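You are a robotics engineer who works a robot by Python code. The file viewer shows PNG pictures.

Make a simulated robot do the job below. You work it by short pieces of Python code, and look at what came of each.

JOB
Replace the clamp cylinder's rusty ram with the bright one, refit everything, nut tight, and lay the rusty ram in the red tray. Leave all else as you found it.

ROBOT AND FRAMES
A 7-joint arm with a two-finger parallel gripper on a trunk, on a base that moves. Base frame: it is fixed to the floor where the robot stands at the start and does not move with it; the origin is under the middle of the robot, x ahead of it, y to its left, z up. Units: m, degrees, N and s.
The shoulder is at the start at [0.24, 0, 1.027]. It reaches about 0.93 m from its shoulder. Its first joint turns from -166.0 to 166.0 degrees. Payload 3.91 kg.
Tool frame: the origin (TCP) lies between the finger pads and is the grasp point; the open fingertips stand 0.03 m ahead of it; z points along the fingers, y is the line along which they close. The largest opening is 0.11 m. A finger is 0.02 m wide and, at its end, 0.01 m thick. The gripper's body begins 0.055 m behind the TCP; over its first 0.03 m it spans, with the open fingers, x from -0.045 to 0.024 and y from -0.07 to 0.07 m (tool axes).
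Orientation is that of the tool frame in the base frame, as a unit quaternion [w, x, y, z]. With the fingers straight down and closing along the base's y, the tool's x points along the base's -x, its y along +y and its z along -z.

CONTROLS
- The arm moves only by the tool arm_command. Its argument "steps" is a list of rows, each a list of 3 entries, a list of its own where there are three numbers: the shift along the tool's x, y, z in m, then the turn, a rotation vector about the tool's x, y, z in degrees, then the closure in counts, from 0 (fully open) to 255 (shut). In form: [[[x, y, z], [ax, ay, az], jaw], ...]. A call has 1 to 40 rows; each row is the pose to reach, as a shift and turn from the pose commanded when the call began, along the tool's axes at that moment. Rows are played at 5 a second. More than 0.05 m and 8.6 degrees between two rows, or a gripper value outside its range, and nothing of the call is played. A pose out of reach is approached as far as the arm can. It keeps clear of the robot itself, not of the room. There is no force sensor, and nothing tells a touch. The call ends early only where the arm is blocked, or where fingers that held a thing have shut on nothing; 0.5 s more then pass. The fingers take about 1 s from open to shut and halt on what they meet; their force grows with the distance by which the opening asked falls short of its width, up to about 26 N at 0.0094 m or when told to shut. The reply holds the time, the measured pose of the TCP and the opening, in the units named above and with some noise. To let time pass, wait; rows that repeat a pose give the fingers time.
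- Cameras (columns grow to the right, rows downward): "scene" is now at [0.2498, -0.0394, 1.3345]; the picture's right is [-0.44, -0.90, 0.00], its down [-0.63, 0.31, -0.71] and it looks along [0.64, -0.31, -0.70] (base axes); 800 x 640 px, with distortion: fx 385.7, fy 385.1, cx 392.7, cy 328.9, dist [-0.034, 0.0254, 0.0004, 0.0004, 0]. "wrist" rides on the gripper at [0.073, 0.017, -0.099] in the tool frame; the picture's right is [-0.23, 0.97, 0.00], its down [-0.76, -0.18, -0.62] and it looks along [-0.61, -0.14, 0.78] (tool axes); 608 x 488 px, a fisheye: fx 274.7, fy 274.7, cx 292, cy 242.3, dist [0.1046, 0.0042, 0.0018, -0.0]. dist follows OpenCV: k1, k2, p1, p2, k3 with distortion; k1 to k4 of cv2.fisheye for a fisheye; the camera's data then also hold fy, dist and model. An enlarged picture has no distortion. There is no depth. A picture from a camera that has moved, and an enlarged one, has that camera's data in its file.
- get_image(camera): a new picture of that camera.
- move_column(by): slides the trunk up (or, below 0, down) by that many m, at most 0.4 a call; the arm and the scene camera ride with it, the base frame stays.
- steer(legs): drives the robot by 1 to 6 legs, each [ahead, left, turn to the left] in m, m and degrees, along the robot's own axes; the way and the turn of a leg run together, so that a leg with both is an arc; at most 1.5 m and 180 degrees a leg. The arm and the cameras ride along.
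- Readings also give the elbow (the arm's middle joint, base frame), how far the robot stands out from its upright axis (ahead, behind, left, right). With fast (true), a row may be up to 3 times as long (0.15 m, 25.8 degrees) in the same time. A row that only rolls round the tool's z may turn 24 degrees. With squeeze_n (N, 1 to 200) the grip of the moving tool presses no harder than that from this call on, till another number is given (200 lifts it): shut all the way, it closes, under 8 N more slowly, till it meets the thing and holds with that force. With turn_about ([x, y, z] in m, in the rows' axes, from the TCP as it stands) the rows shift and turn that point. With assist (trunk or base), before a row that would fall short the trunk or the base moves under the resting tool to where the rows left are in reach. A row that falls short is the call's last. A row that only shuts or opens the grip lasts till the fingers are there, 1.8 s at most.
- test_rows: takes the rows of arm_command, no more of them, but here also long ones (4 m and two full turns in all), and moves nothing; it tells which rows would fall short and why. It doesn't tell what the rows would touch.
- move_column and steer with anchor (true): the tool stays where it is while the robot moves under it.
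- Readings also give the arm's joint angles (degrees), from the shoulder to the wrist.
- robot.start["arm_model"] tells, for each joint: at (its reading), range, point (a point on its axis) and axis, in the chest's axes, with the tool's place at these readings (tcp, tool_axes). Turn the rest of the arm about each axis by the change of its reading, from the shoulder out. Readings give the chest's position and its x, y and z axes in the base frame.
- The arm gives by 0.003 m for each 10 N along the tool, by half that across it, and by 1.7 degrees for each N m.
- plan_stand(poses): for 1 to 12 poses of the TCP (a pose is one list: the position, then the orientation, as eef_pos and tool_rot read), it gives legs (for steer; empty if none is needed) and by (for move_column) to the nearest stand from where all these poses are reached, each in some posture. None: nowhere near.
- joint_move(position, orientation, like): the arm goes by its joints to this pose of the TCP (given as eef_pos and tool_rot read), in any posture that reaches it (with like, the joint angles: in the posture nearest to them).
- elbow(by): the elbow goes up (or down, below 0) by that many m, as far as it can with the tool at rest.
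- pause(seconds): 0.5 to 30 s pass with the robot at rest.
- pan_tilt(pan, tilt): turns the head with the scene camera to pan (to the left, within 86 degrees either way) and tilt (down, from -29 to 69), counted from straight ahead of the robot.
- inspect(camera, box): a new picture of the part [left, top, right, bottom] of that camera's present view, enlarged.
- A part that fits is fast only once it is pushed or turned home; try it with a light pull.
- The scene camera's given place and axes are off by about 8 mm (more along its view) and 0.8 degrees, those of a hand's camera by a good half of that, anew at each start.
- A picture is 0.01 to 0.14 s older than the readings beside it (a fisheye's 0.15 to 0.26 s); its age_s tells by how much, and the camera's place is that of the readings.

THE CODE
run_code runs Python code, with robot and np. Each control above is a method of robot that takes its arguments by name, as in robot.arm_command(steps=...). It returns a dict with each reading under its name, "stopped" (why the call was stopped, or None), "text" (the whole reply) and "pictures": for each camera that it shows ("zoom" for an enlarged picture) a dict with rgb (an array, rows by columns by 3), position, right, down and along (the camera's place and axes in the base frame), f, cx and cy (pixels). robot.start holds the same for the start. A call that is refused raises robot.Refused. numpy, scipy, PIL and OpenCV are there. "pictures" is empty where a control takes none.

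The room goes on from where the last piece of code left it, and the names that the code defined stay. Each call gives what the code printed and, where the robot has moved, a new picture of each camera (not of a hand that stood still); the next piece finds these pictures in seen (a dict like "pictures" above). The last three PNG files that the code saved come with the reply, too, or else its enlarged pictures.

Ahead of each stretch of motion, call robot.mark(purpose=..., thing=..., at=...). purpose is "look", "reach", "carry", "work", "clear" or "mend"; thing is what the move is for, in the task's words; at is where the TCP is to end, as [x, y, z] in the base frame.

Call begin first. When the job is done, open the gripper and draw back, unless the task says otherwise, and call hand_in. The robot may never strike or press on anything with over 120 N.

Request:
begin()

```text
The code runs in /workdir/runs/start0.
clock: 0.0
eef_pos: [0.4401, 0.197, 1.0847]
tool_rot: [0.0, 0.001, 1.0, 0.0]
width: 0.1099
joint angles: [22.4, 104.2, -48.6, 127.2, -51.3, 111.3, -62.3]
elbow: [0.5659, -0.1057, 1.136]
trunk travel left (down, up): [-0.542, 0.14]
robot x, y, heading: [0.0005, -0.0012, -0.0]
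stands out: [0.644, 0.34, 0.34, 0.34]
chest position: [0.1403, -0.0002, 1.0277]
chest axes: [[1.0, 0.0, 0.0], [0.0, 1.0, 0.0], [0.0, 0.0, 1.0]]
head pan, tilt: [-26.3, 44.7]
at 0 s; pictures: scene, wrist
```

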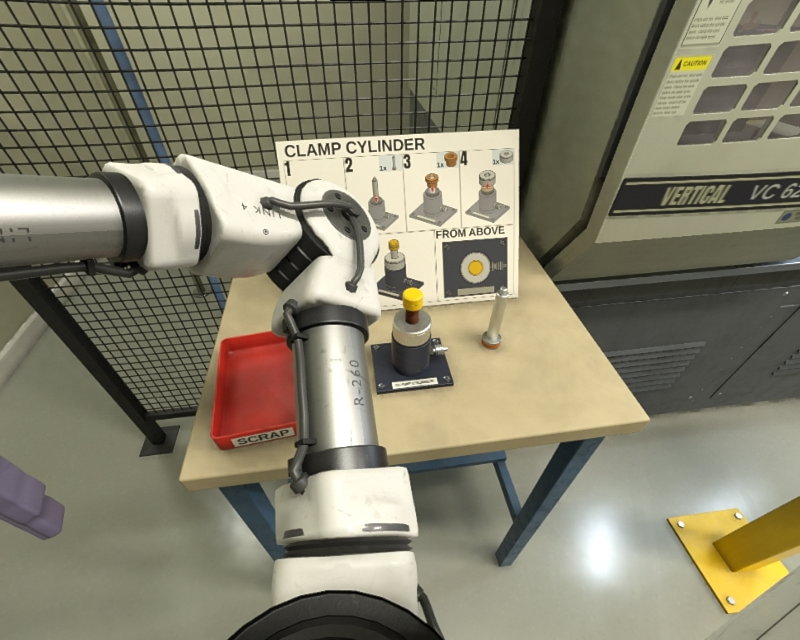

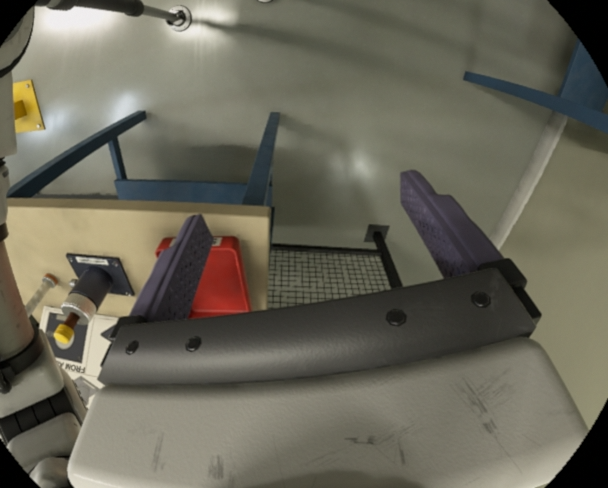

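```python
print(robot.start.keys())
print(robot.start['arm_model'])
print(robot.start['text'])
from PIL import Image
def save(p,name):
    Image.fromarray(p['rgb']).save(name)
r=robot.inspect(camera='scene',box=[270,120,530,320]); save(r['pictures']['zoom'],'a.png'); print(r['text'])
z1=r['pictures']['zoom']
r=robot.inspect(camera='scene',box=[360,275,520,403]); save(r['pictures']['zoom'],'b.png')
z2=r['pictures']['zoom']
print({k:v for k,v in z2.items() if k!='rgb'}, z2['rgb'].shape)
r=robot.inspect(camera='wrist',box=[10,240,170,400]); save(r['pictures']['zoom'],'c.png')
z3=r['pictures']['zoom']
print({k:v for k,v in z3.items() if k!='rgb'}, z3['rgb'].shape)
```

```text
dict_keys(['stopped', 'text', 'clock', 'eef_pos', 'tool_rot', 'width', 'joint angles', 'elbow', 'trunk travel left (down, up)', 'robot x, y, heading', 'stands out', 'chest position', 'chest axes', 'head pan, tilt', 'pictures', 'arm_model'])
{'at': [22.37, 104.21, -48.61, 127.16, -51.3, 111.26, -62.28], 'range': [[-164.0, 164.0], [-66.0, 124.0], [-147.0, 147.0], [2.0, 147.0], [-164.0, 164.0], [-115.0, 115.0], [-172.0, 172.0]], 'point': [[0.1, 0.0, 0.1], [0.1, 0.0, 0.0], [0.1968, -0.0398, 0.0265], [0.4275, -0.1061, 0.111], [0.4056, -0.0054, 0.1733], [0.2995, 0.1966, 0.2621], [0.2995, 0.1966, 0.1921]], 'axis': [[0.0, 0.0, -1.0], [-0.3805, -0.9248, 0.0], [0.8965, -0.3689, 0.2455], [-0.4219, -0.5414, 0.7272], [-0.4337, 0.8249, 0.3625], [-0.8852, -0.4653, -0.0003], [0.0003, 0.0001, -1.0]], 'slides': [False, False, False, False, False, False, False], 'tcp': [0.2995, 0.1966, 0.0571], 'tool_axes': [[-1.0, -0.0001, -0.0003], [-0.0001, 1.0, 0.0001], [0.0003, 0.0001, -1.0]]}
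clock: 0.0
eef_pos: [0.4401, 0.197, 1.0847]
tool_rot: [0.0, 0.001, 1.0, 0.0]
width: 0.1099
joint angles: [22.4, 104.2, -48.6, 127.2, -51.3, 111.3, -62.3]
elbow: [0.5659, -0.1057, 1.136]
trunk travel left (down, up): [-0.542, 0.14]
robot x, y, heading: [0.0005, -0.0012, -0.0]
stands out: [0.644, 0.34, 0.34, 0.34]
chest position: [0.1403, -0.0002, 1.0277]
chest axes: [[1.0, 0.0, 0.0], [0.0, 1.0, 0.0], [0.0, 0.0, 1.0]]
head pan, tilt: [-26.3, 44.7]
3.05 times; it has an f, cx and cy of its own
{'position': array([ 0.2498, -0.0394,  1.3345]), 'right': array([-0.4429, -0.8966,  0.    ]), 'down': array([-0.6309,  0.3116, -0.7105]), 'along': array([ 0.6371, -0.3147, -0.7037]), 'f': 1919.0, 'cx': 163.5, 'cy': 269.5, 'age_s': 0.066} (640, 800, 3)
{'position': array([0.3664, 0.2146, 1.1823]), 'right': array([ 2.281e-01,  9.737e-01, -3.000e-04]), 'down': array([ 0.7606, -0.178 ,  0.6244]), 'along': array([ 0.6078, -0.1427, -0.7811]), 'f': 579.6, 'cx': 877.4, 'cy': 61.7, 'age_s': 0.189} (608, 608, 3)
at 0 s; pictures: a.png, b.png, c.png
```

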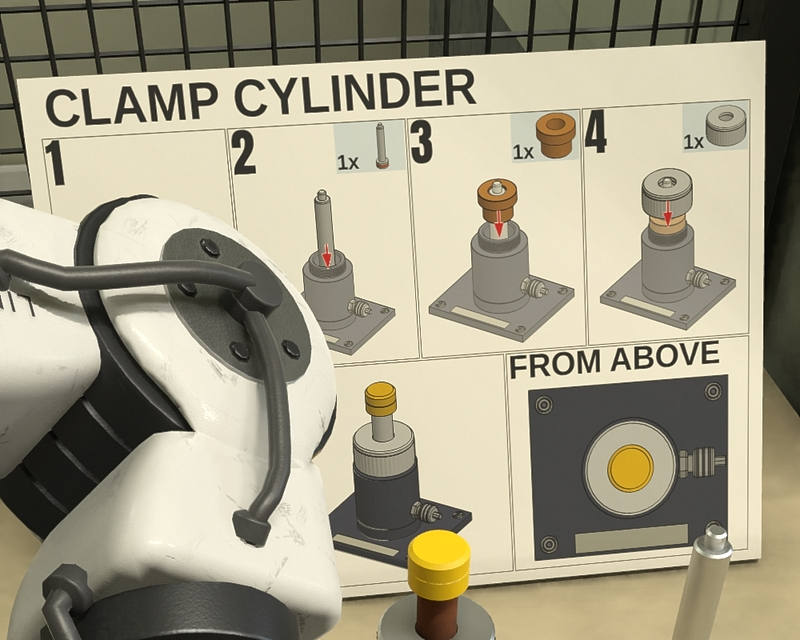

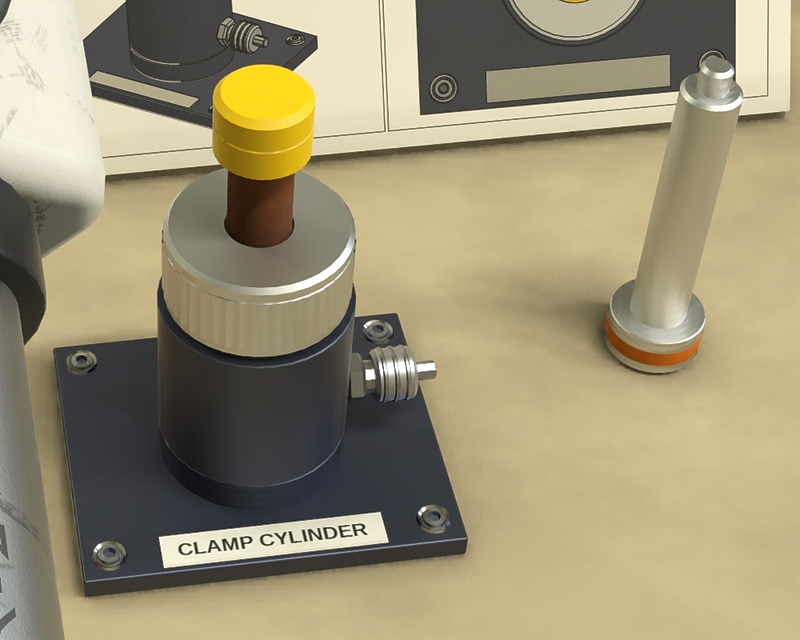

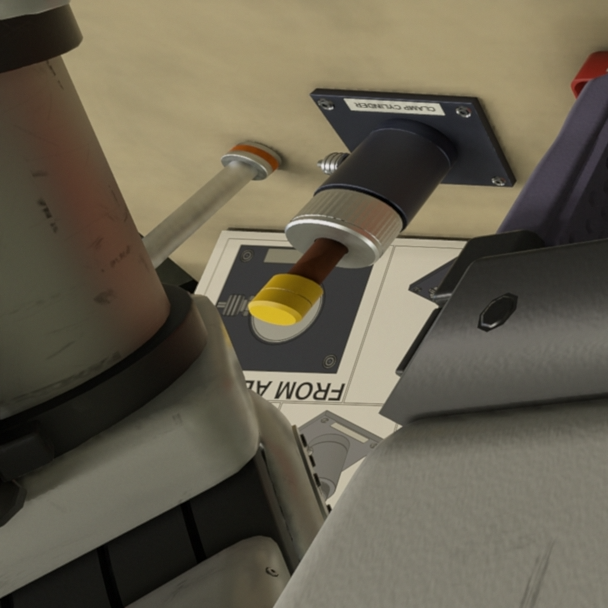

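```python
import cv2
from scipy.spatial.transform import Rotation as Rot
def ray(p,u,v):
    if 'dist' in p and p.get('dist') is not None:
        K=np.array([[p['f'],0,p['cx']],[0,p.get('fy',p['f']),p['cy']],[0,0,1.]])
        pt=np.array([[[u,v]]],float)
        if 'fish' in str(p.get('model')):
            x,y=cv2.fisheye.undistortPoints(pt,K,np.array(p['dist'],float))[0,0]
        else:
            x,y=cv2.undistortPoints(pt,K,np.array(p['dist'],float))[0,0]
    else:
        x=(u-p['cx'])/p['f']; y=(v-p['cy'])/p['f']
    d=x*np.array(p['right'])+y*np.array(p['down'])+np.array(p['along'])
    return np.array(p['position'],float),d/np.linalg.norm(d)
def tri(*rays):
    A=np.zeros((3,3));b=np.zeros(3)
    for o,d in rays:
        M=np.eye(3)-np.outer(d,d);A+=M;b+=M@o
    X=np.linalg.solve(A,b)
    return X,[np.linalg.norm(np.cross(X-o,d)) for o,d in rays]
def onz(p,u,v,z):
    o,d=ray(p,u,v); return o+d*(z-o[2])/d[2]
np.set_printoptions(precision=4,suppress=True)
for n,a,b in [('cap',(264,96),(275,312)),('FL',(109,553),(464,112)),('FR',(434,517),(326,104)),('RL',(81,361),(499,181)),('cFL',(84,583),(479,98)),('cFR',(467,539),(310,96)),('ram piston top',(658,312),(246,166))]:
    print(n,tri(ray(z2,*a),ray(z3,*b)))
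print({k:v for k,v in robot.start['pictures']['wrist'].items() if k!='rgb'})
print({k:v for k,v in robot.start['pictures']['scene'].items() if k!='rgb'})
r=robot.inspect(camera='scene',box=[400,145,520,235]); save(r['pictures']['zoom'],'a.png')
r=robot.inspect(camera='scene',box=[335,145,455,235]); save(r['pictures']['zoom'],'b.png')
r=robot.inspect(camera='scene',box=[170,300,420,500]); save(r['pictures']['zoom'],'c.png'); z4=r['pictures']['zoom']
```

```text
cap (array([ 0.6281, -0.2556,  0.983 ]), [np.float64(0.006610233628833523), np.float64(0.006610233628833438)])
FL (array([ 0.604 , -0.1915,  0.8323]), [np.float64(0.007054768327747728), np.float64(0.007054768327747476)])
FR (array([ 0.5702, -0.2947,  0.8322]), [np.float64(0.0074885820578463255), np.float64(0.007488582057846379)])
RL (array([ 0.6873, -0.2189,  0.831 ]), [np.float64(0.0077178339258505224), np.float64(0.007717833925850469)])
cFL (array([ 0.6021, -0.182 ,  0.8217]), [np.float64(0.005586352329542382), np.float64(0.00558635232954237)])
cFR (array([ 0.559 , -0.3   ,  0.8319]), [np.float64(0.008473107344042559), np.float64(0.008473107344042717)])
ram piston top (array([ 0.6124, -0.4156,  0.8367]), [np.float64(0.008491569664487983), np.float64(0.008491569664488203)])
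{'position': array([0.3664, 0.2146, 1.1823]), 'right': array([ 0.2281,  0.9737, -0.0003]), 'down': array([ 0.7606, -0.178 ,  0.6244]), 'along': array([ 0.6078, -0.1427, -0.7811]), 'f': 274.7, 'cx': 292.0, 'cy': 242.3, 'fy': 274.7, 'dist': array([ 0.1046,  0.0042,  0.0018, -0.    ]), 'model': 'fisheye', 'age_s': 0.189}
{'position': array([ 0.2498, -0.0394,  1.3345]), 'right': array([-0.4429, -0.8966,  0.    ]), 'down': array([-0.6309,  0.3116, -0.7105]), 'along': array([ 0.6371, -0.3147, -0.7037]), 'f': 385.7, 'cx': 392.7, 'cy': 328.9, 'fy': 385.1, 'dist': array([-0.034 ,  0.0254,  0.0004,  0.0004,  0.    ]), 'model': 'radial', 'age_s': 0.066}
at 0 s; pictures: a.png, b.png, c.png
```

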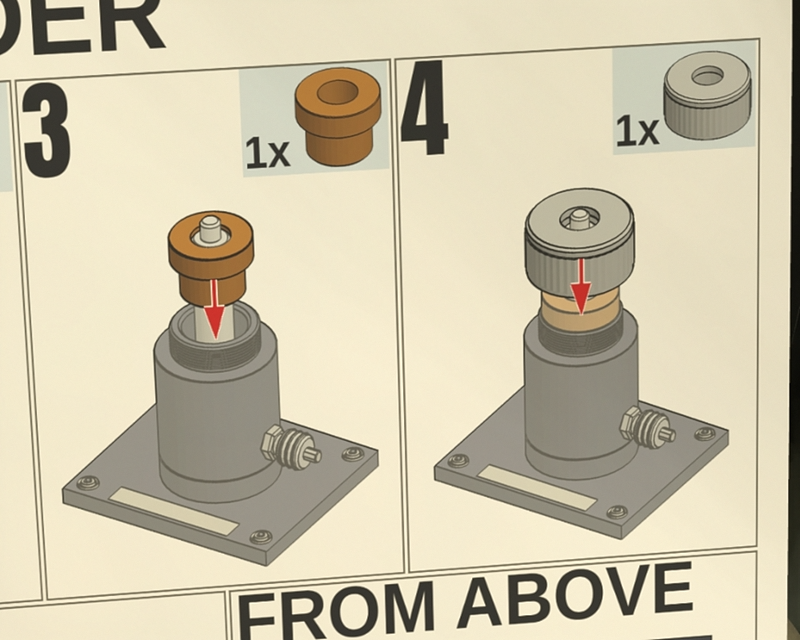

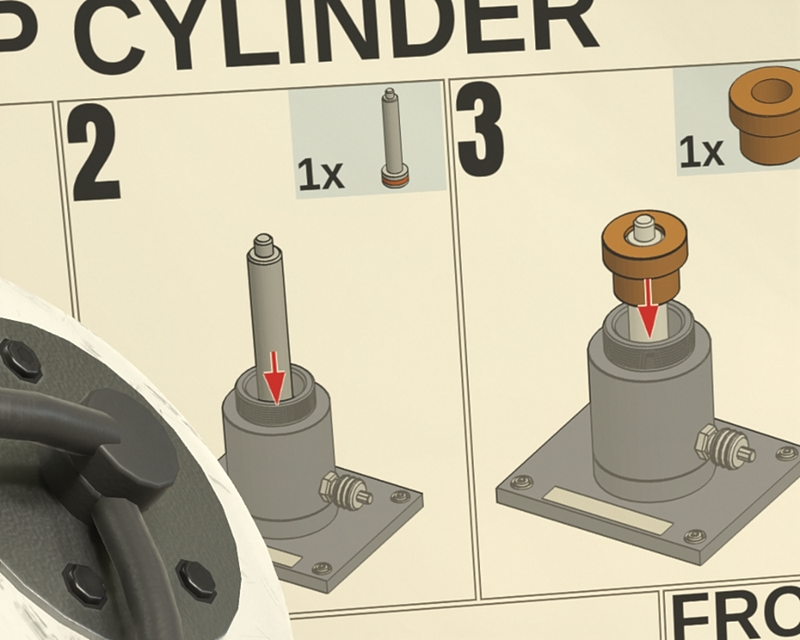

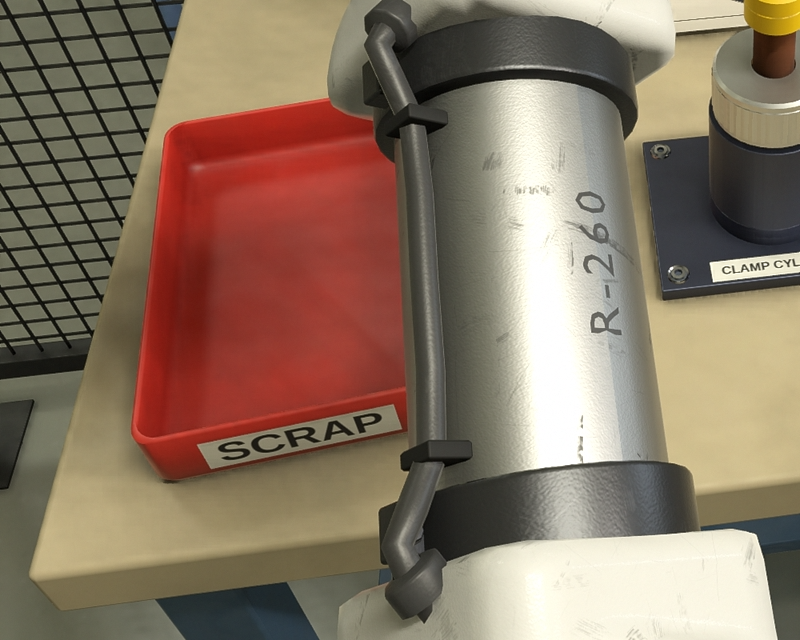

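```python
am=robot.start['arm_model']
def q2R(q): return Rot.from_quat([q[1],q[2],q[3],q[0]]).as_matrix()
def R2q(R):
    q=Rot.from_matrix(R).as_quat(); return [q[3],q[0],q[1],q[2]]
R0=np.array([[-1,0,0],[0,1,0],[0,0,-1.]])
def Rz(a): return Rot.from_euler('z',a,degrees=True).as_matrix()
def Rd(psi): return Rz(psi)@R0
def fk(q,chest):
    R=np.eye(3);t=np.zeros(3);pts=[]
    for i in range(7):
        a=np.array(am['axis'][i]);a/=np.linalg.norm(a);p=np.array(am['point'][i])
        pts.append(R@p+t+chest)
        Ri=Rot.from_rotvec(a*np.radians(q[i]-am['at'][i])).as_matrix()
        t=R@(p-Ri@p)+t;R=R@Ri
    return R@np.array(am['tcp'])+t+chest,R@np.array(am['tool_axes']).T,np.array(pts)
print(fk(robot.start['joint angles'],np.array(robot.start['chest position'])))
S=robot.start['pictures']['scene']
for n,uv in [('tableFL',(180,478)),('tableFR',(650,418)),('tableR far',(522,240)),('card BR',(519,298)),('card B',(381,310)),('ram base',(491,345)),('tray FL',(221,450)),('tray F',(296,438))]:
    print(n,onz(S,*uv,0.82))
print('tray rim',onz(S,212,436,0.855),onz(S,222,339,0.855))
P0=np.array(robot.start['eef_pos']);Rs=q2R(robot.start['tool_rot'])
def rel(Pc,Rc,P,R,j):
    return [list(map(float,Rc.T@(np.array(P)-Pc))),list(map(float,Rot.from_matrix(Rc.T@R).as_rotvec(degrees=True))),int(j)]
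for psi in (0,-30,-60):
    rows=[rel(P0,Rs,[0.63,-0.255,1.085],Rd(psi),0),rel(P0,Rs,[0.63,-0.255,0.99],Rd(psi),0),rel(P0,Rs,[0.63,-0.255,1.12],Rd(psi),0),rel(P0,Rs,[0.52,-0.40,0.86],Rd(psi),0)]
    print(robot.test_rows(steps=rows)['text'])
```

```text
(array([0.4398, 0.1961, 1.0847]), array([[-1.    , -0.0005,  0.0009],
       [-0.0005,  1.    , -0.0006],
       [-0.0009, -0.0006, -1.    ]]), array([[ 0.2403, -0.0002,  1.1277],
       [ 0.2403, -0.0002,  1.0277],
       [ 0.3371, -0.0401,  1.0542],
       [ 0.5678, -0.1065,  1.1386],
       [ 0.5458, -0.0058,  1.2009],
       [ 0.4397,  0.1962,  1.2897],
       [ 0.4398,  0.1962,  1.2197]]))
tableFL [0.5838 0.1215 0.82  ]
tableFR [ 0.3631 -0.5399  0.82  ]
tableR far [ 0.8555 -0.6973  0.82  ]
card BR [ 0.6815 -0.5443  0.82  ]
card B [ 0.7741 -0.2723  0.82  ]
ram base [ 0.5989 -0.4116  0.82  ]
tray FL [0.6021 0.0639 0.82  ]
tray F [ 0.5731 -0.0395  0.82  ]
tray rim [0.6054 0.0648 0.855 ] [0.7926 0.0222 0.855 ]
would fall short: row 4 (row 4: joint 6, 7 at its end (1 is at the shoulder); short by 0.104 m and 0.0 degrees; another posture of the arm reaches the last pose; with assist the robot looks for a place from which the rows are in reach)
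every row is in reach
every row is in reach
at 0 s; pictures: scene, wrist
```

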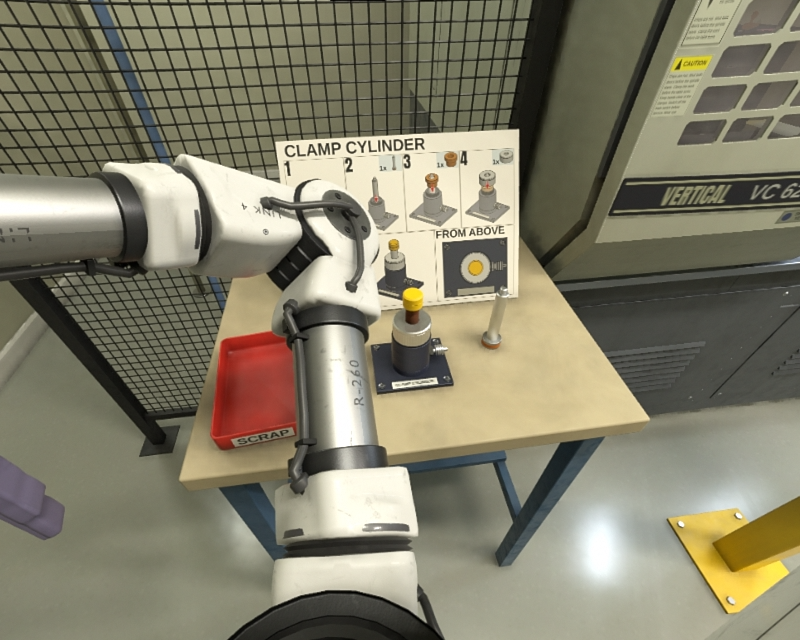

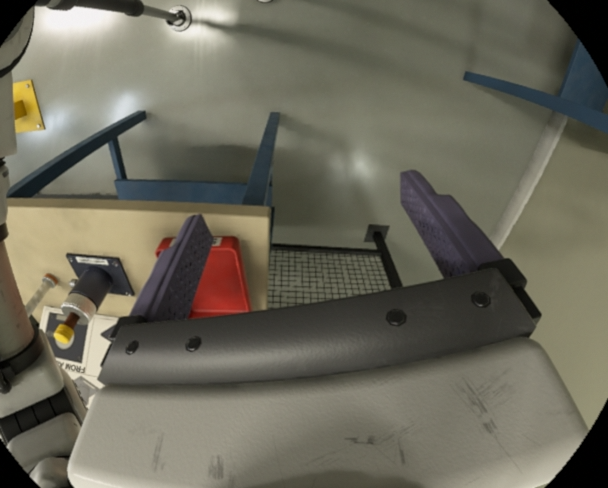

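```python
from scipy.optimize import least_squares
lo=np.array(am['range'])[:,0];hi=np.array(am['range'])[:,1]
def ik(P,R,q0,chest):
    def f(q):
        p,r,_=fk(q,chest)
        return np.r_[(p-P)*1000,Rot.from_matrix(r.T@R).as_rotvec(degrees=True)*10,(q-q0)*0.02]
    s=least_squares(f,np.clip(q0,lo+.01,hi-.01),bounds=(lo,hi));return s.x
for dz in (0,0.1):
    ch=np.array(robot.start['chest position'])+[0,0,dz]
    q=np.array(robot.start['joint angles'],float)
    Pp=P0+[0,0,dz];pp=0
    for P,psi in [([0.63,-0.255,1.085],-30),([0.63,-0.255,0.99],-30),([0.63,-0.255,0.94],-30),([0.52,-0.40,0.86],-30)]:
        for s in np.linspace(0,1,10):
            q=ik(Pp+(np.array(P)-Pp)*s,Rd(pp+(psi-pp)*s),q,ch)
        Pp=np.array(P);pp=psi
        print(dz,P,q.round(0),fk(q,ch)[2][3])
```

```text
0 [0.63, -0.255, 1.085] [  82.  104.  -62.   96.  -72.  115. -129.] [ 0.3177 -0.339   1.128 ]
0 [0.63, -0.255, 0.99] [  85.   96.  -69.  105.  -79.  108. -127.] [ 0.3033 -0.3533  1.0748]
0 [0.63, -0.255, 0.94] [  86.   92.  -74.  108.  -83.  105. -127.] [ 0.2969 -0.3569  1.0475]
0 [0.52, -0.4, 0.86] [ 107.   84.  -80.  106.  -93.  101. -152.] [ 0.1677 -0.3533  0.9976]
0.1 [0.63, -0.255, 1.085] [  83.   90.  -65.  105.  -84.  114. -126.] [ 0.3162 -0.3537  1.1396]
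0.1 [0.63, -0.255, 0.99] [  86.   82.  -74.  110.  -92.  108. -127.] [ 0.2999 -0.3545  1.0856]
0.1 [0.63, -0.255, 0.94] [  87.   78.  -79.  111.  -98.  105. -128.] [ 0.2922 -0.3516  1.0592]
0.1 [0.52, -0.4, 0.86] [ 108.   74.  -87.  106. -105.   97. -154.] [ 0.1653 -0.3397  1.028 ]
at 0 s; pictures: none, as the robot has not moved
```

```python
r=robot.get_image(camera='wrist'); print(r.keys(), r['text'])
class St: pass
st=St(); st.P=np.array([0.4400,0.1966,1.0847]); st.R=R0.copy(); st.psi=0.; st.j=0
LOG=[]
def jaw(w): return int(round(np.clip(255*(1-w/0.11),0,255)))
def psi_of(R):
    M=R@R0.T; return np.degrees(np.arctan2(M[1,0],M[0,0]))
def show(r):
    R=q2R(r['tool_rot'])
    print('t',r['clock'],'stop',r['stopped'],'pos',np.array(r['eef_pos']),'err mm',((np.array(r['eef_pos'])-st.P)*1000).round(1),'roterr',Rot.from_matrix(R@st.R.T).as_rotvec(degrees=True).round(2),'w',r['width'],'q',r['joint angles'],'chest',r['chest position'])
def play(poses,**kw):
    # poses: list of (P,R,jaw)
    rows=[rel(st.P,st.R,P,R,j) for P,R,j in poses]
    r=robot.arm_command(steps=rows,**kw)
    st.P=np.array(poses[-1][0],float);st.R=poses[-1][1];st.j=poses[-1][2]
    LOG.append((st.P.copy(),st.R.copy(),r))
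    show(r)
    if r['stopped']: print(r['text'])
    return r
def path(pts,psi=None,j=None,v=0.04,w=8.0,rad=0.03,jspan=(0,1),pspan=(0,1),nmin=2):
    # smooth polyline from the commanded pose, eased at both ends
    pts=[st.P.copy()]+[np.array(p,float) for p in pts]
    dense=[pts[0]]
    for i in range(1,len(pts)-1):
        a,b,c=pts[i-1],pts[i],pts[i+1]
        ri=rad[i-1] if hasattr(rad,'__len__') else rad
        r1=min(ri,np.linalg.norm(b-a)*.5);r2=min(ri,np.linalg.norm(c-b)*.5)
        p=b+(a-b)/np.linalg.norm(a-b)*r1;q=b+(c-b)/np.linalg.norm(c-b)*r2
        for t in np.linspace(0,1,12): dense.append((1-t)**2*p+2*t*(1-t)*b+t*t*q)
    dense.append(pts[-1]);dense=np.array(dense)
    s=np.r_[0,np.cumsum(np.linalg.norm(np.diff(dense,axis=0),axis=1))];L=s[-1]
    psi=st.psi if psi is None else psi; j=st.j if j is None else j
    for n in range(nmin,41):
        k=np.arange(n)+.5; vel=np.minimum(1,np.minimum(k,n-k)/2.5); u=np.cumsum(vel)/vel.sum()
        up=np.clip((u-pspan[0])/(pspan[1]-pspan[0]),0,1)
        if np.diff(np.r_[0,u]).max()*L<=v and np.diff(np.r_[0,up]).max()*abs(psi-st.psi)<=w: break
    else: raise Exception('too long')
    out=[]
    for ui,pi in zip(u,up):
        P=np.array([np.interp(ui*L,s,dense[:,k]) for k in range(3)])
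        uj=np.clip((ui-jspan[0])/(jspan[1]-jspan[0]),0,1)
        out.append((P,Rd(st.psi+(psi-st.psi)*pi),int(round(st.j+(j-st.j)*uj))))
    return out,psi
def go(pts,psi=None,j=None,kw={},**k):
    poses,psi=path(pts,psi,j,**k)
    r=play(poses,**kw); st.psi=psi; return r
def test(pts,psi=None,j=None,**k):
    poses,psi=path(pts,psi,j,**k)
    print(len(poses),robot.test_rows(steps=[rel(st.P,st.R,*p) for p in poses])['text'])
def zoom(cam,box,name=None):
    p=robot.inspect(camera=cam,box=[int(b) for b in box])['pictures']['zoom']
    p['cam']=cam;p['cmdP']=st.P.copy();p['cmdR']=st.R.copy()
    if name: save(p,name)
    return p
# keep sharp pictures from the start pose for calibration
W0=zoom('wrist',[45,245,145,350]); S0=zoom('scene',[350,280,483,400]); S0r=zoom('scene',[430,265,563,371])
W0f=zoom('wrist',[140,110,460,330])
robot.mark(purpose='reach',thing='yellow cap of the ram',at=[0.625,-0.25,1.06])
r=go([[0.625,-0.25,1.06]],psi=-45)
```

```text
dict_keys(['stopped', 'text', 'taken', 'pictures']) taken
t 3.4 stop None pos [ 0.6241 -0.2502  1.0606] err mm [-0.9 -0.2  0.6] roterr [-0.26 -0.02  0.18] w 0.1099 q [87.2, 109.2, -70.0, 100.3, -66.9, 105.1, -115.5] chest [0.1403, -0.0001, 1.0277]
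at 3 s; pictures: scene, wrist, 014_zoom.png, 015_zoom.png, 016_zoom.png
```

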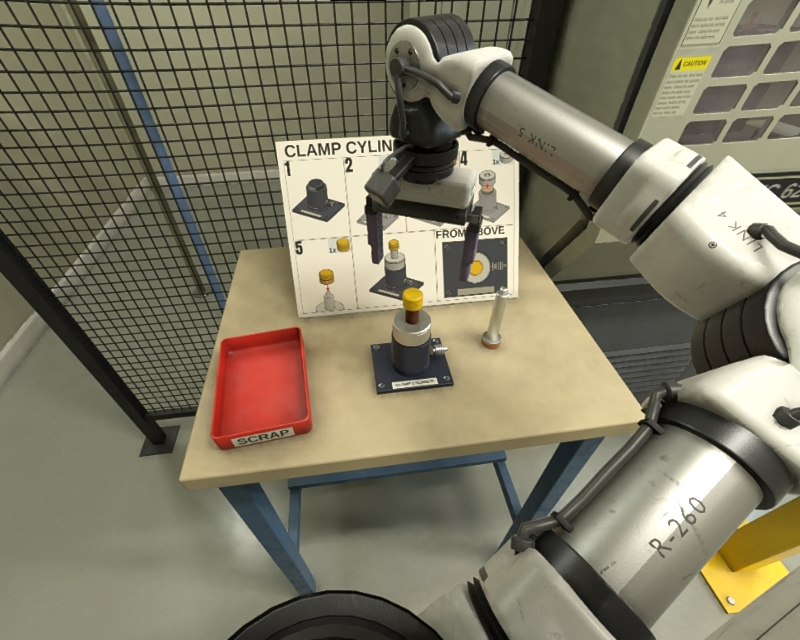

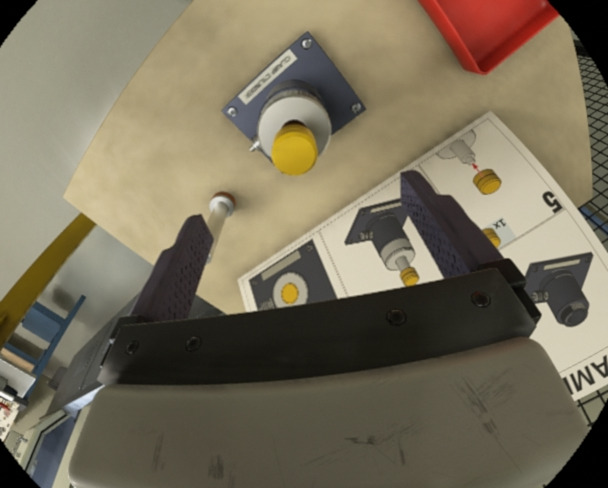

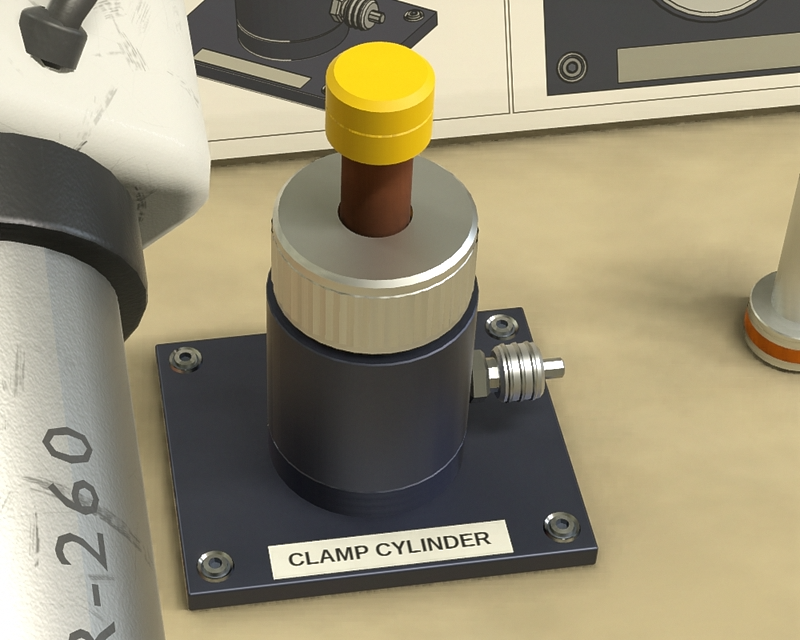

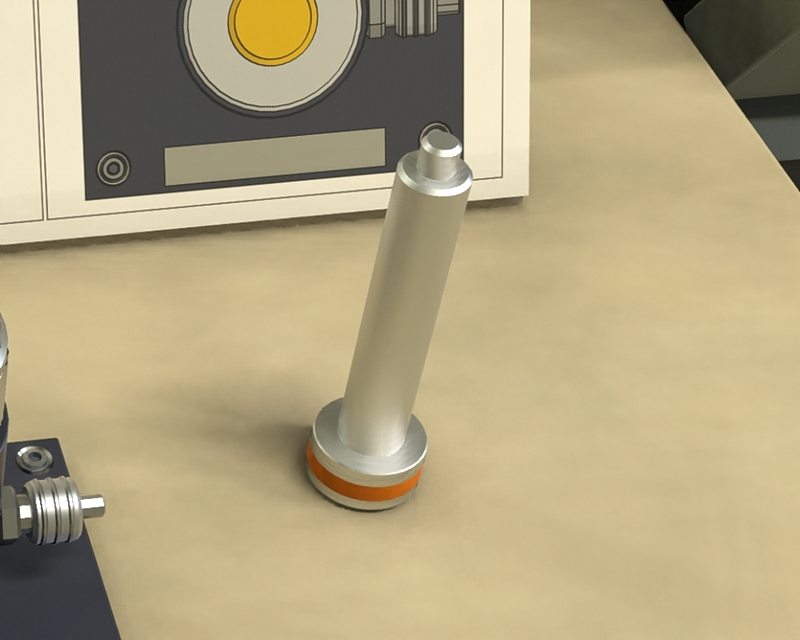

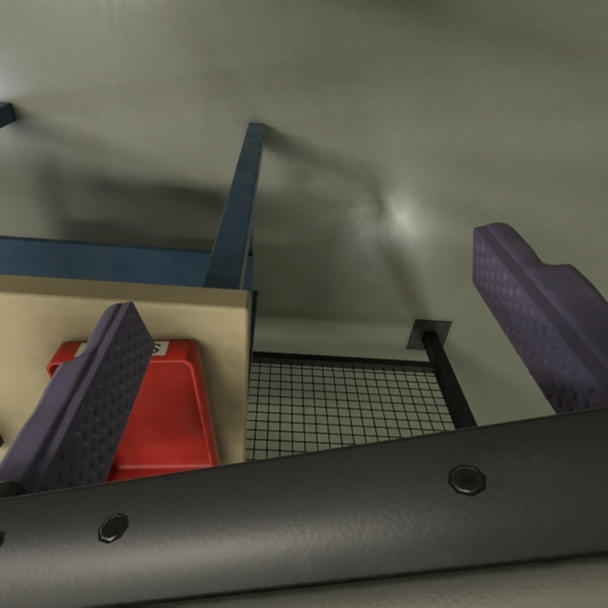

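```python
zoom('scene',[280,160,430,320],'a.png')
W1=zoom('wrist',[214,25,374,185],'b.png')
S1=zoom('scene',[355,190,505,320],'c.png')
F1w=robot.get_image(camera='wrist')['pictures']['wrist'];F1s=robot.get_image(camera='scene')['pictures']['scene']
for p in (W1,F1w,seen['wrist']): print({k:v for k,v in p.items() if k in('position','right','down','along','f','cx','cy')})
```

```text
{'position': array([ 0.5844, -0.1841,  1.1553]), 'right': array([ 0.8487,  0.5288, -0.0018]), 'down': array([ 0.4132, -0.6612,  0.6261]), 'along': array([ 0.3299, -0.5322, -0.7797]), 'f': 825.3, 'cx': 296.5, 'cy': 781.9}
{'position': array([ 0.5844, -0.1841,  1.1553]), 'right': array([ 0.8487,  0.5288, -0.0018]), 'down': array([ 0.4132, -0.6612,  0.6261]), 'along': array([ 0.3299, -0.5322, -0.7797]), 'f': 274.7, 'cx': 292.0, 'cy': 242.3}
{'position': array([ 0.5844, -0.1841,  1.1553]), 'right': array([ 0.8487,  0.5288, -0.0018]), 'down': array([ 0.4132, -0.6612,  0.6261]), 'along': array([ 0.3299, -0.5322, -0.7797]), 'f': 274.7, 'cx': 292.0, 'cy': 242.3}
at 3 s; pictures: a.png, b.png, c.png
```

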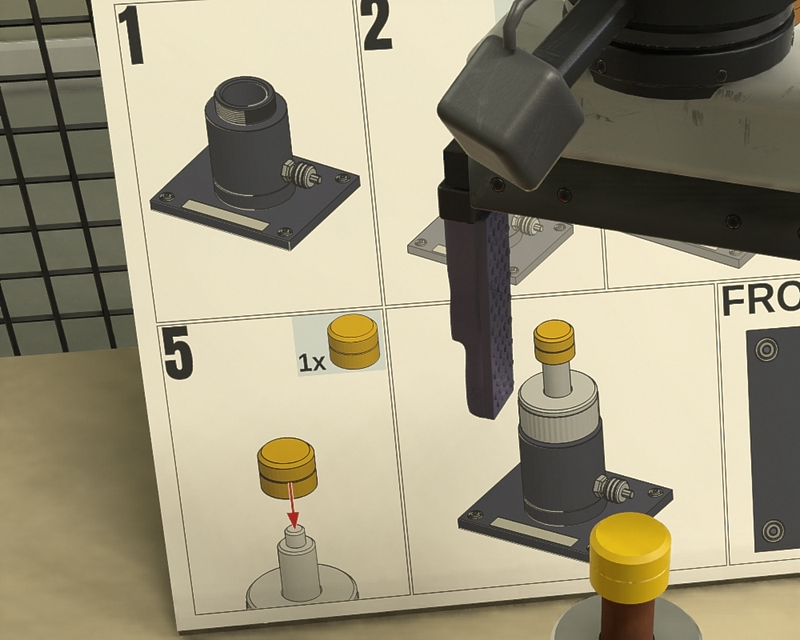

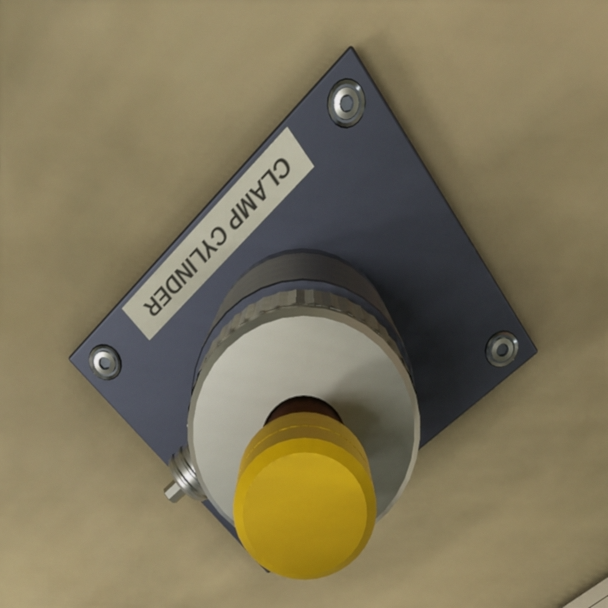

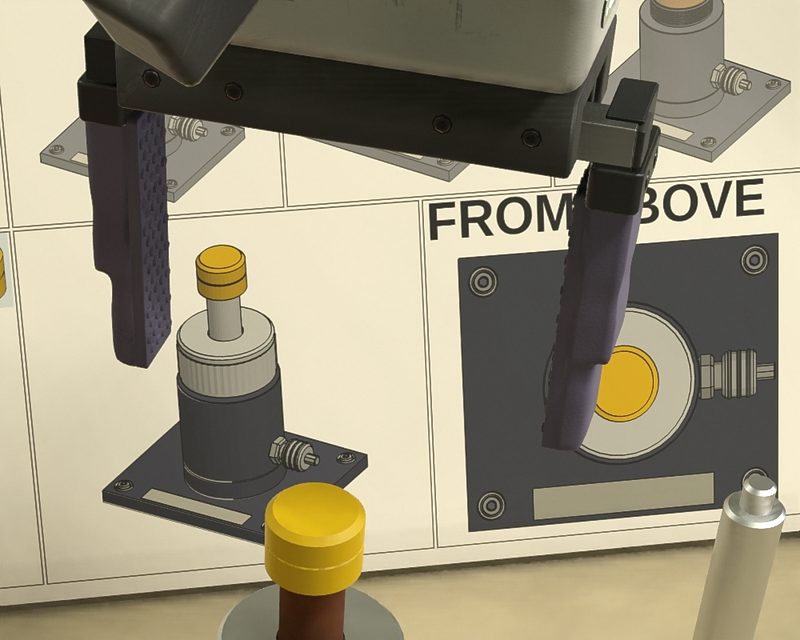

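```python
save(W0,'a.png')
W1a=zoom('wrist',[110,190,260,370],'b.png')
W1b=zoom('wrist',[370,160,540,330],'c.png')
```

```text
at 3 s; pictures: a.png, b.png, c.png
```

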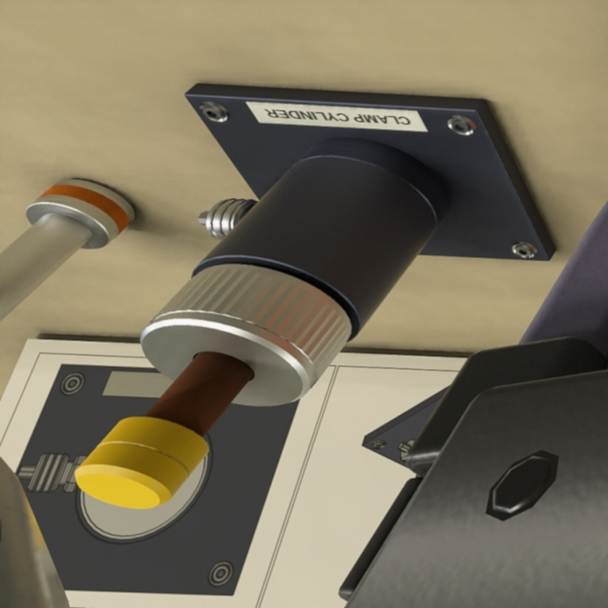

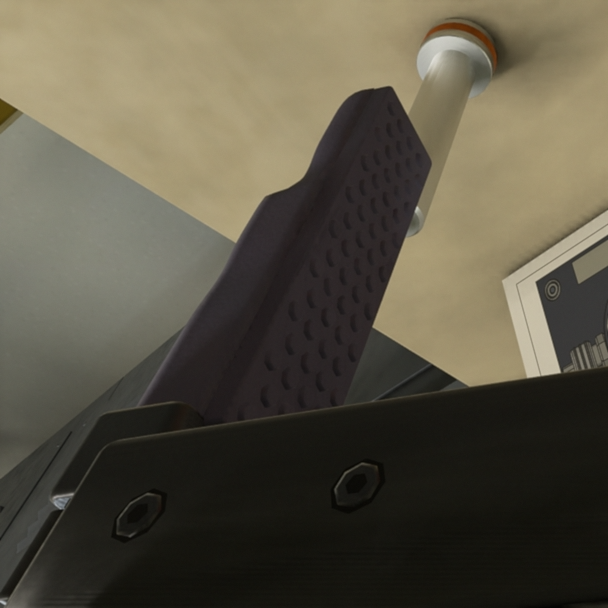

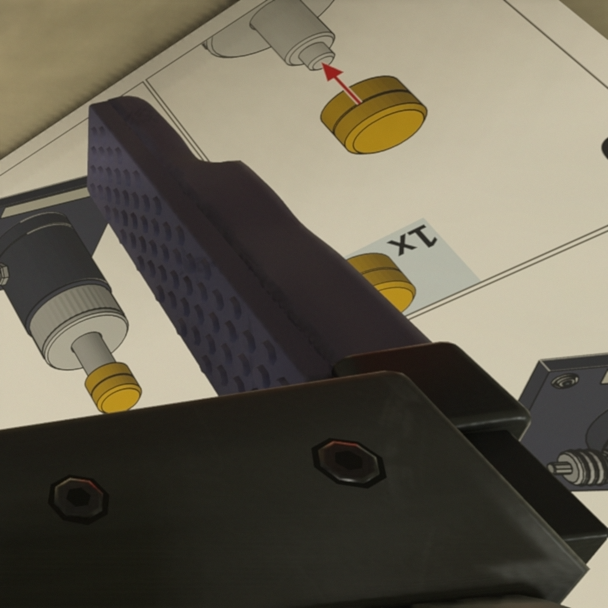

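```python
W1c=zoom('wrist',[180,180,330,330],'a.png')
W1d=zoom('wrist',[400,40,590,230],'b.png')
S1d=zoom('scene',[270,225,420,345],'c.png')
```

```text
at 3 s; pictures: a.png, b.png, c.png
```

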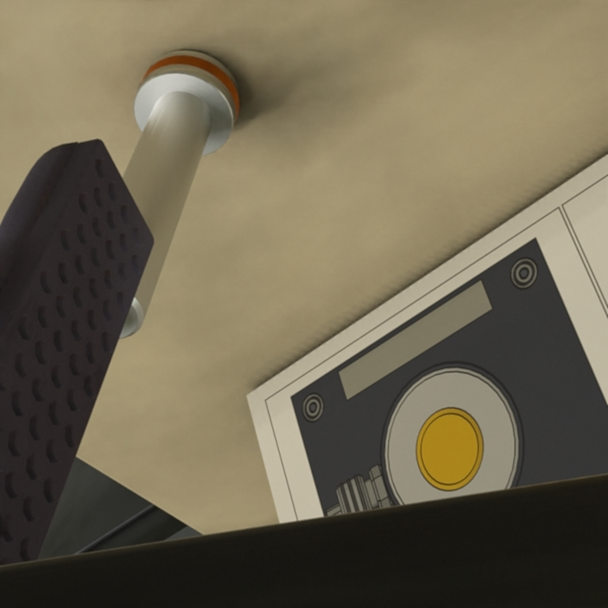

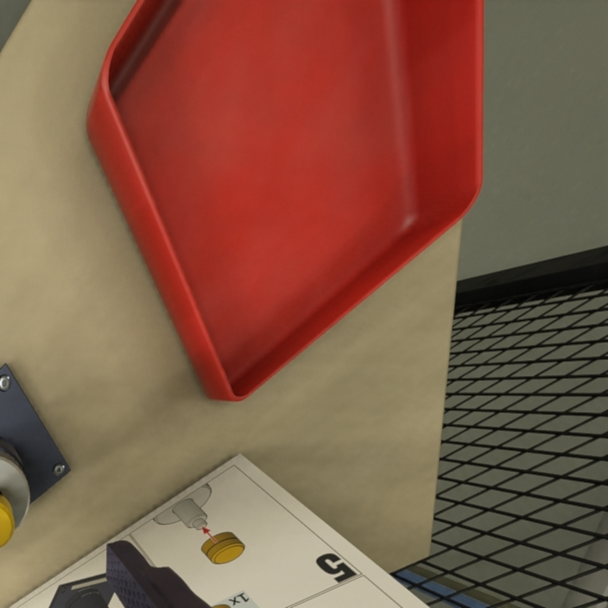

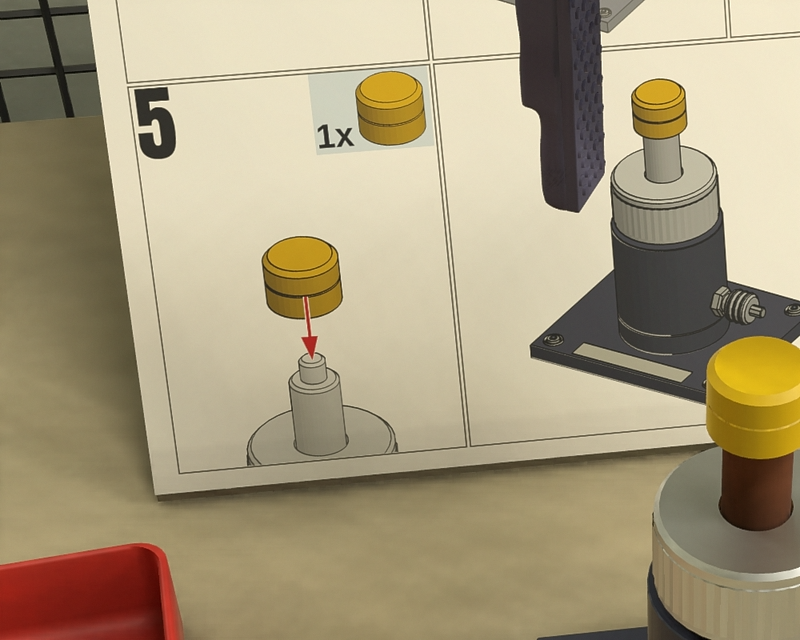

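```python
r1=LOG[-1][2]
for r,p in ((robot.start,robot.start['pictures']['wrist']),(r1,F1w)):
    P,R,pts=fk(r['joint angles'],np.array(r['chest position']))
    Rr=q2R(r['tool_rot'])
    print('fk',P,'read',r['eef_pos'],'cam in tool',Rr.T@(p['position']-r['eef_pos']),'cam in fk',R.T@(p['position']-P), r['robot x, y, heading'], r['chest axes'])
    print((Rr.T@np.array([p['right'],p['down'],p['along']]).T).T)
print(r1['text']); print(r1['pictures'].keys())
for k,p in r1['pictures'].items(): print(k,{k:v for k,v in p.items() if k!='rgb'})
print({k:v for k,v in F1s.items() if k!='rgb'})
print(robot.get_image(camera='wrist')['taken'])
```

```text
fk [0.4398 0.1961 1.0847] read [0.4401, 0.197, 1.0847] cam in tool [ 0.0737  0.0175 -0.0976] cam in fk [ 0.0733  0.0185 -0.0977] [0.0005, -0.0012, -0.0] [[1.0, 0.0, 0.0], [0.0, 1.0, 0.0], [0.0, 0.0, 1.0]]
[[-0.2262  0.9742  0.0003]
 [-0.761  -0.1765 -0.6244]
 [-0.6081 -0.1415  0.7811]]
fk [ 0.6247 -0.2496  1.0592] read [0.6241, -0.2502, 1.0606] cam in tool [ 0.0744  0.0186 -0.095 ] cam in fk [ 0.0746  0.0177 -0.0962] [0.0005, -0.0012, -0.0] [[1.0, 0.0, 0.0], [0.0, 1.0, -0.0001], [0.0, 0.0001, 1.0]]
[[-0.2293  0.9733 -0.0003]
 [-0.7613 -0.1796 -0.623 ]
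 [-0.6065 -0.1427  0.7822]]
clock: 3.4
eef_pos: [0.6241, -0.2502, 1.0606]
tool_rot: [0.001, 0.381, 0.924, -0.002]
width: 0.1099
joint angles: [87.2, 109.2, -70.0, 100.3, -66.9, 105.1, -115.5]
elbow: [0.2928, -0.3358, 1.1591]
joints allow a turn about the tool's z of: [20.0, -60.0]
trunk travel left (down, up): [-0.542, 0.14]
robot x, y, heading: [0.0005, -0.0012, -0.0]
stands out: [0.682, 0.34, 0.34, 0.404]
chest position: [0.1403, -0.0001, 1.0277]
chest axes: [[1.0, 0.0, 0.0], [0.0, 1.0, -0.0001], [0.0, 0.0001, 1.0]]
head pan, tilt: [-26.3, 44.7]
dict_keys([])
{'position': array([ 0.2498, -0.0393,  1.3345]), 'right': array([-0.4429, -0.8966,  0.0001]), 'down': array([-0.6308,  0.3116, -0.7106]), 'along': array([ 0.6371, -0.3148, -0.7036]), 'f': 385.7, 'cx': 392.7, 'cy': 328.9, 'fy': 385.1, 'dist': array([-0.034 ,  0.0254,  0.0004,  0.0004,  0.    ]), 'model': 'radial', 'age_s': 0.081}
at 3 s; pictures: none, as the robot has not moved
```

```python
def camR(p):
    M=np.array([p['right'],p['down'],p['along']],float).T
    U,_,Vt=np.linalg.svd(M);return U@Vt
def cdir(p,u,v):
    o,d=ray(p,u,v);M=np.array([p['right'],p['down'],p['along']],float).T
    c=np.linalg.solve(M,d);return c/np.linalg.norm(c)
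OBS=[]  # (view, point, dir in cam, sigma rad)
def add(view,p,d,s=1.2):
    for k,uv in d.items(): OBS.append((view,k,cdir(p,*uv),s/p['f']))
add('S',S0,dict(bFL=(214.5,564),bFR=(562,524.5),bRL=(185,357),cFL=(188,595),cFR=(596.5,547),cRL=(156,345),lRL=(268,546),lRR=(505,520),lFR=(513,552),lFL=(272,579),cap=(380.5,73)))
add('W1',W1,dict(bFL=(346.5,103),bFR=(104,362.5),bRL=(503.5,349.5),cFL=(351.5,46),cFR=(68,358),cRL=(538,351),lFL=(287,127),lRL=(315,166),lFR=(121,307),lRR=(150,340),cap=(305.5,514.5)))
add('W0',W0,dict(bFL=(461,126),bFR=(213.5,113),bRL=(524,250.5),lFR=(246,101),lFL=(416,111),lRL=(428,132),lRR=(260,123),cFR=(185,94),cFL=(477,109),cRL=(549,260),cap=(119,490),kBR=(72,383),kTL=(221,573),cardBR=(27,339),gBR=(111,371),gTR=(102,395)))
add('S',S0r,dict(kBL=(114,168),cardBR=(529,195),gTL=(164,149),gTR=(385,128),gBR=(385,164),gBL=(166,186),dBL=(86,200)))
add('S',S1,dict(kTL=(483,282)))
add('W1',W1c,dict(kBL=(524,273),kBR=(313,407),cardBR=(247,396),gBR=(339,372),gTR=(347,400),gBL=(482,281),gTL=(493,308),dBL=(536,238)))
add('S',S1d,dict(cardBL=(156,495),arrow=(312,359),box=(317,155)))
add('W1',W1d,dict(cardBL=(241,454)));add('W1',W1b,dict(arrow=(322,63),box=(424,218)))
GOBS=[] # (cam, view, name, dir, sigma)
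def gadd(cam,view,p,d,s=1.5):
    for k,uv in d.items(): GOBS.append((cam,view,k,cdir(p,*uv),s/p['f']))
gadd('S','W1',S1,dict(A=(151,78),B=(233.5,91),C=(442,124),D=(531.5,138),pp=(146,367),mp=(171,333)))
gadd('W','W1',W1b,dict(A=(349,464),B=(79,499),pp=(90,105),mp=(88,190)),2)
gadd('W','W1',W1a,dict(C=(358,486),D=(139,516),pm=(391,86),mm=(432,162)),2)
VIEWS={'W0':(np.array([0.4400,0.1966,1.0847]),R0.copy()),'W1':(np.array([0.625,-0.25,1.06]),Rd(-45))}
Sp0=np.array(S['position']);SR0=camR(S)
Wt0=np.array([0.073,0.017,-0.099]);WR0=R0.T@camR(robot.start['pictures']['wrist'])
def rv(v): return Rot.from_rotvec(v).as_matrix()
def ba(sp=0.001,sr=0.15):
    names=sorted({o[1] for o in OBS}); vs=list(VIEWS)
    def unpack(x):
        Sp=Sp0+x[0:3];SR=SR0@rv(x[3:6]);Wt=Wt0+x[6:9];WR=WR0@rv(x[9:12]);g=x[12:18]
        T={v:(VIEWS[v][0]+x[18+6*i:21+6*i],rv(x[21+6*i:24+6*i])@VIEWS[v][1]) for i,v in enumerate(vs)}
        X=dict(zip(names,x[18+6*len(vs):].reshape(-1,3)));return Sp,SR,Wt,WR,g,T,X
    def res(o,R,X,d,s):
        c=R.T@(X-o);return (c[:2]/c[2]-d[:2]/d[2])/s
    def f(x):
        Sp,SR,Wt,WR,g,T,X=unpack(x);out=[]
        for v,k,d,s in OBS:
            if v=='S': out.append(res(Sp,SR,X[k],d,s))
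            else: out.append(res(T[v][0]+T[v][1]@Wt,T[v][1]@WR,X[k],d,s))
        G=dict(A=[g[0],g[1],g[3]],B=[g[0],g[2],g[3]],C=[g[0],-g[2],g[3]],D=[g[0],-g[1],g[3]],pp=[g[4],g[5],.03],mp=[-g[4],g[5],.03],pm=[g[4],-g[5],.03],mm=[-g[4],-g[5],.03])
        for c,v,k,d,s in GOBS:
            if c=='S': out.append(res(Sp,SR,T[v][0]+T[v][1]@G[k],d,s))
            else: out.append(res(Wt,WR,np.array(G[k]),d,s))
        out+=[x[0:3]/.008,x[3:6]/.012,x[6:9]/.004,x[9:12]/.007,[(g[5]-.055)/.0005]]
        for i in range(len(vs)): out+=[x[18+6*i:21+6*i]/sp,x[21+6*i:24+6*i]/np.radians(sr)]
        return np.concatenate(out)
    X0=[]
    for k in names:
        rs=[(Sp0,SR0@d) if v=='S' else (VIEWS[v][0]+VIEWS[v][1]@Wt0,VIEWS[v][1]@WR0@d) for v,kk,d,s in OBS if kk==k]
        X0.append(tri(*rs)[0])
    x0=np.r_[np.zeros(12),[.024,.048,.026,-.062,.01,.055],np.zeros(6*len(vs)),np.ravel(X0)]
    s=least_squares(f,x0,x_scale=1e-3,loss='soft_l1')
    return unpack(s.x),s,f(s.x)
(Sp,SR,Wt,WR,g,T,X),s,rs=ba()
print('cost',s.cost,len(rs),'scene',s.x[:3]*1000,np.degrees(s.x[3:6]),'wrist',s.x[6:9]*1000,np.degrees(s.x[9:12]),'g',g)
for i,v in enumerate(VIEWS): print(v,s.x[18+6*i:21+6*i]*1000,np.degrees(s.x[21+6*i:24+6*i]))
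for k in X: print(k,X[k])
for i,o in enumerate(OBS+GOBS):
    if np.abs(rs[2*i:2*i+2]).max()>1.5: print(o[:3] if i>=len(OBS) else o[:2],rs[2*i:2*i+2])
print('centre',(X['bFR']+X['bRL'])/2,(X['cFR']+X['cRL'])/2,np.linalg.norm(X['cFR']-X['cFL']),np.linalg.norm(X['cRL']-X['cFL']))
```

```text
cost 10.711264532410908 173 scene [ 2.761   5.1882 -3.0831] [ 0.6593 -0.7346 -0.3229] wrist [ 3.8061 -3.0183  0.0687] [ 0.2418 -0.2448  0.1665] g [ 0.0223  0.0461  0.0253 -0.0631  0.0095  0.0554]
W0 [ 0.0892 -0.1179  0.2292] [-0.071  -0.0132 -0.0101]
W1 [-0.1308  0.0491 -0.1814] [0.0401 0.0219 0.0038]
arrow [ 0.8051 -0.1647  0.8891]
bFL [ 0.5891 -0.1738  0.8577]
bFR [ 0.5575 -0.2711  0.8584]
bRL [ 0.6677 -0.199   0.8577]
box [ 0.8358 -0.1842  0.9484]
cFL [ 0.5836 -0.1629  0.8557]
cFR [ 0.5468 -0.2764  0.8569]
cRL [ 0.6781 -0.1935  0.856 ]
cap [ 0.6124 -0.235   1.0008]
cardBL [ 0.8026 -0.102   0.8526]
cardBR [ 0.6714 -0.5017  0.8556]
dBL [ 0.7222 -0.3647  0.8651]
gBL [ 0.7161 -0.3906  0.8661]
gBR [ 0.6927 -0.4578  0.8681]
gTL [ 0.7211 -0.3914  0.8772]
gTR [ 0.6986 -0.46    0.8779]
kBL [ 0.7232 -0.3745  0.8739]
kBR [ 0.6906 -0.4745  0.8739]
kTL [ 0.7644 -0.3877  0.9467]
lFL [ 0.5774 -0.187   0.8571]
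lFR [ 0.5556 -0.2535  0.8574]
lRL [ 0.589  -0.1906  0.8571]
lRR [ 0.5674 -0.2575  0.8571]
centre [ 0.6126 -0.2351  0.858 ] [ 0.6125 -0.2349  0.8565] 0.11928529571597453 0.09936195510008011
at 3 s; pictures: none, as the robot has not moved
```

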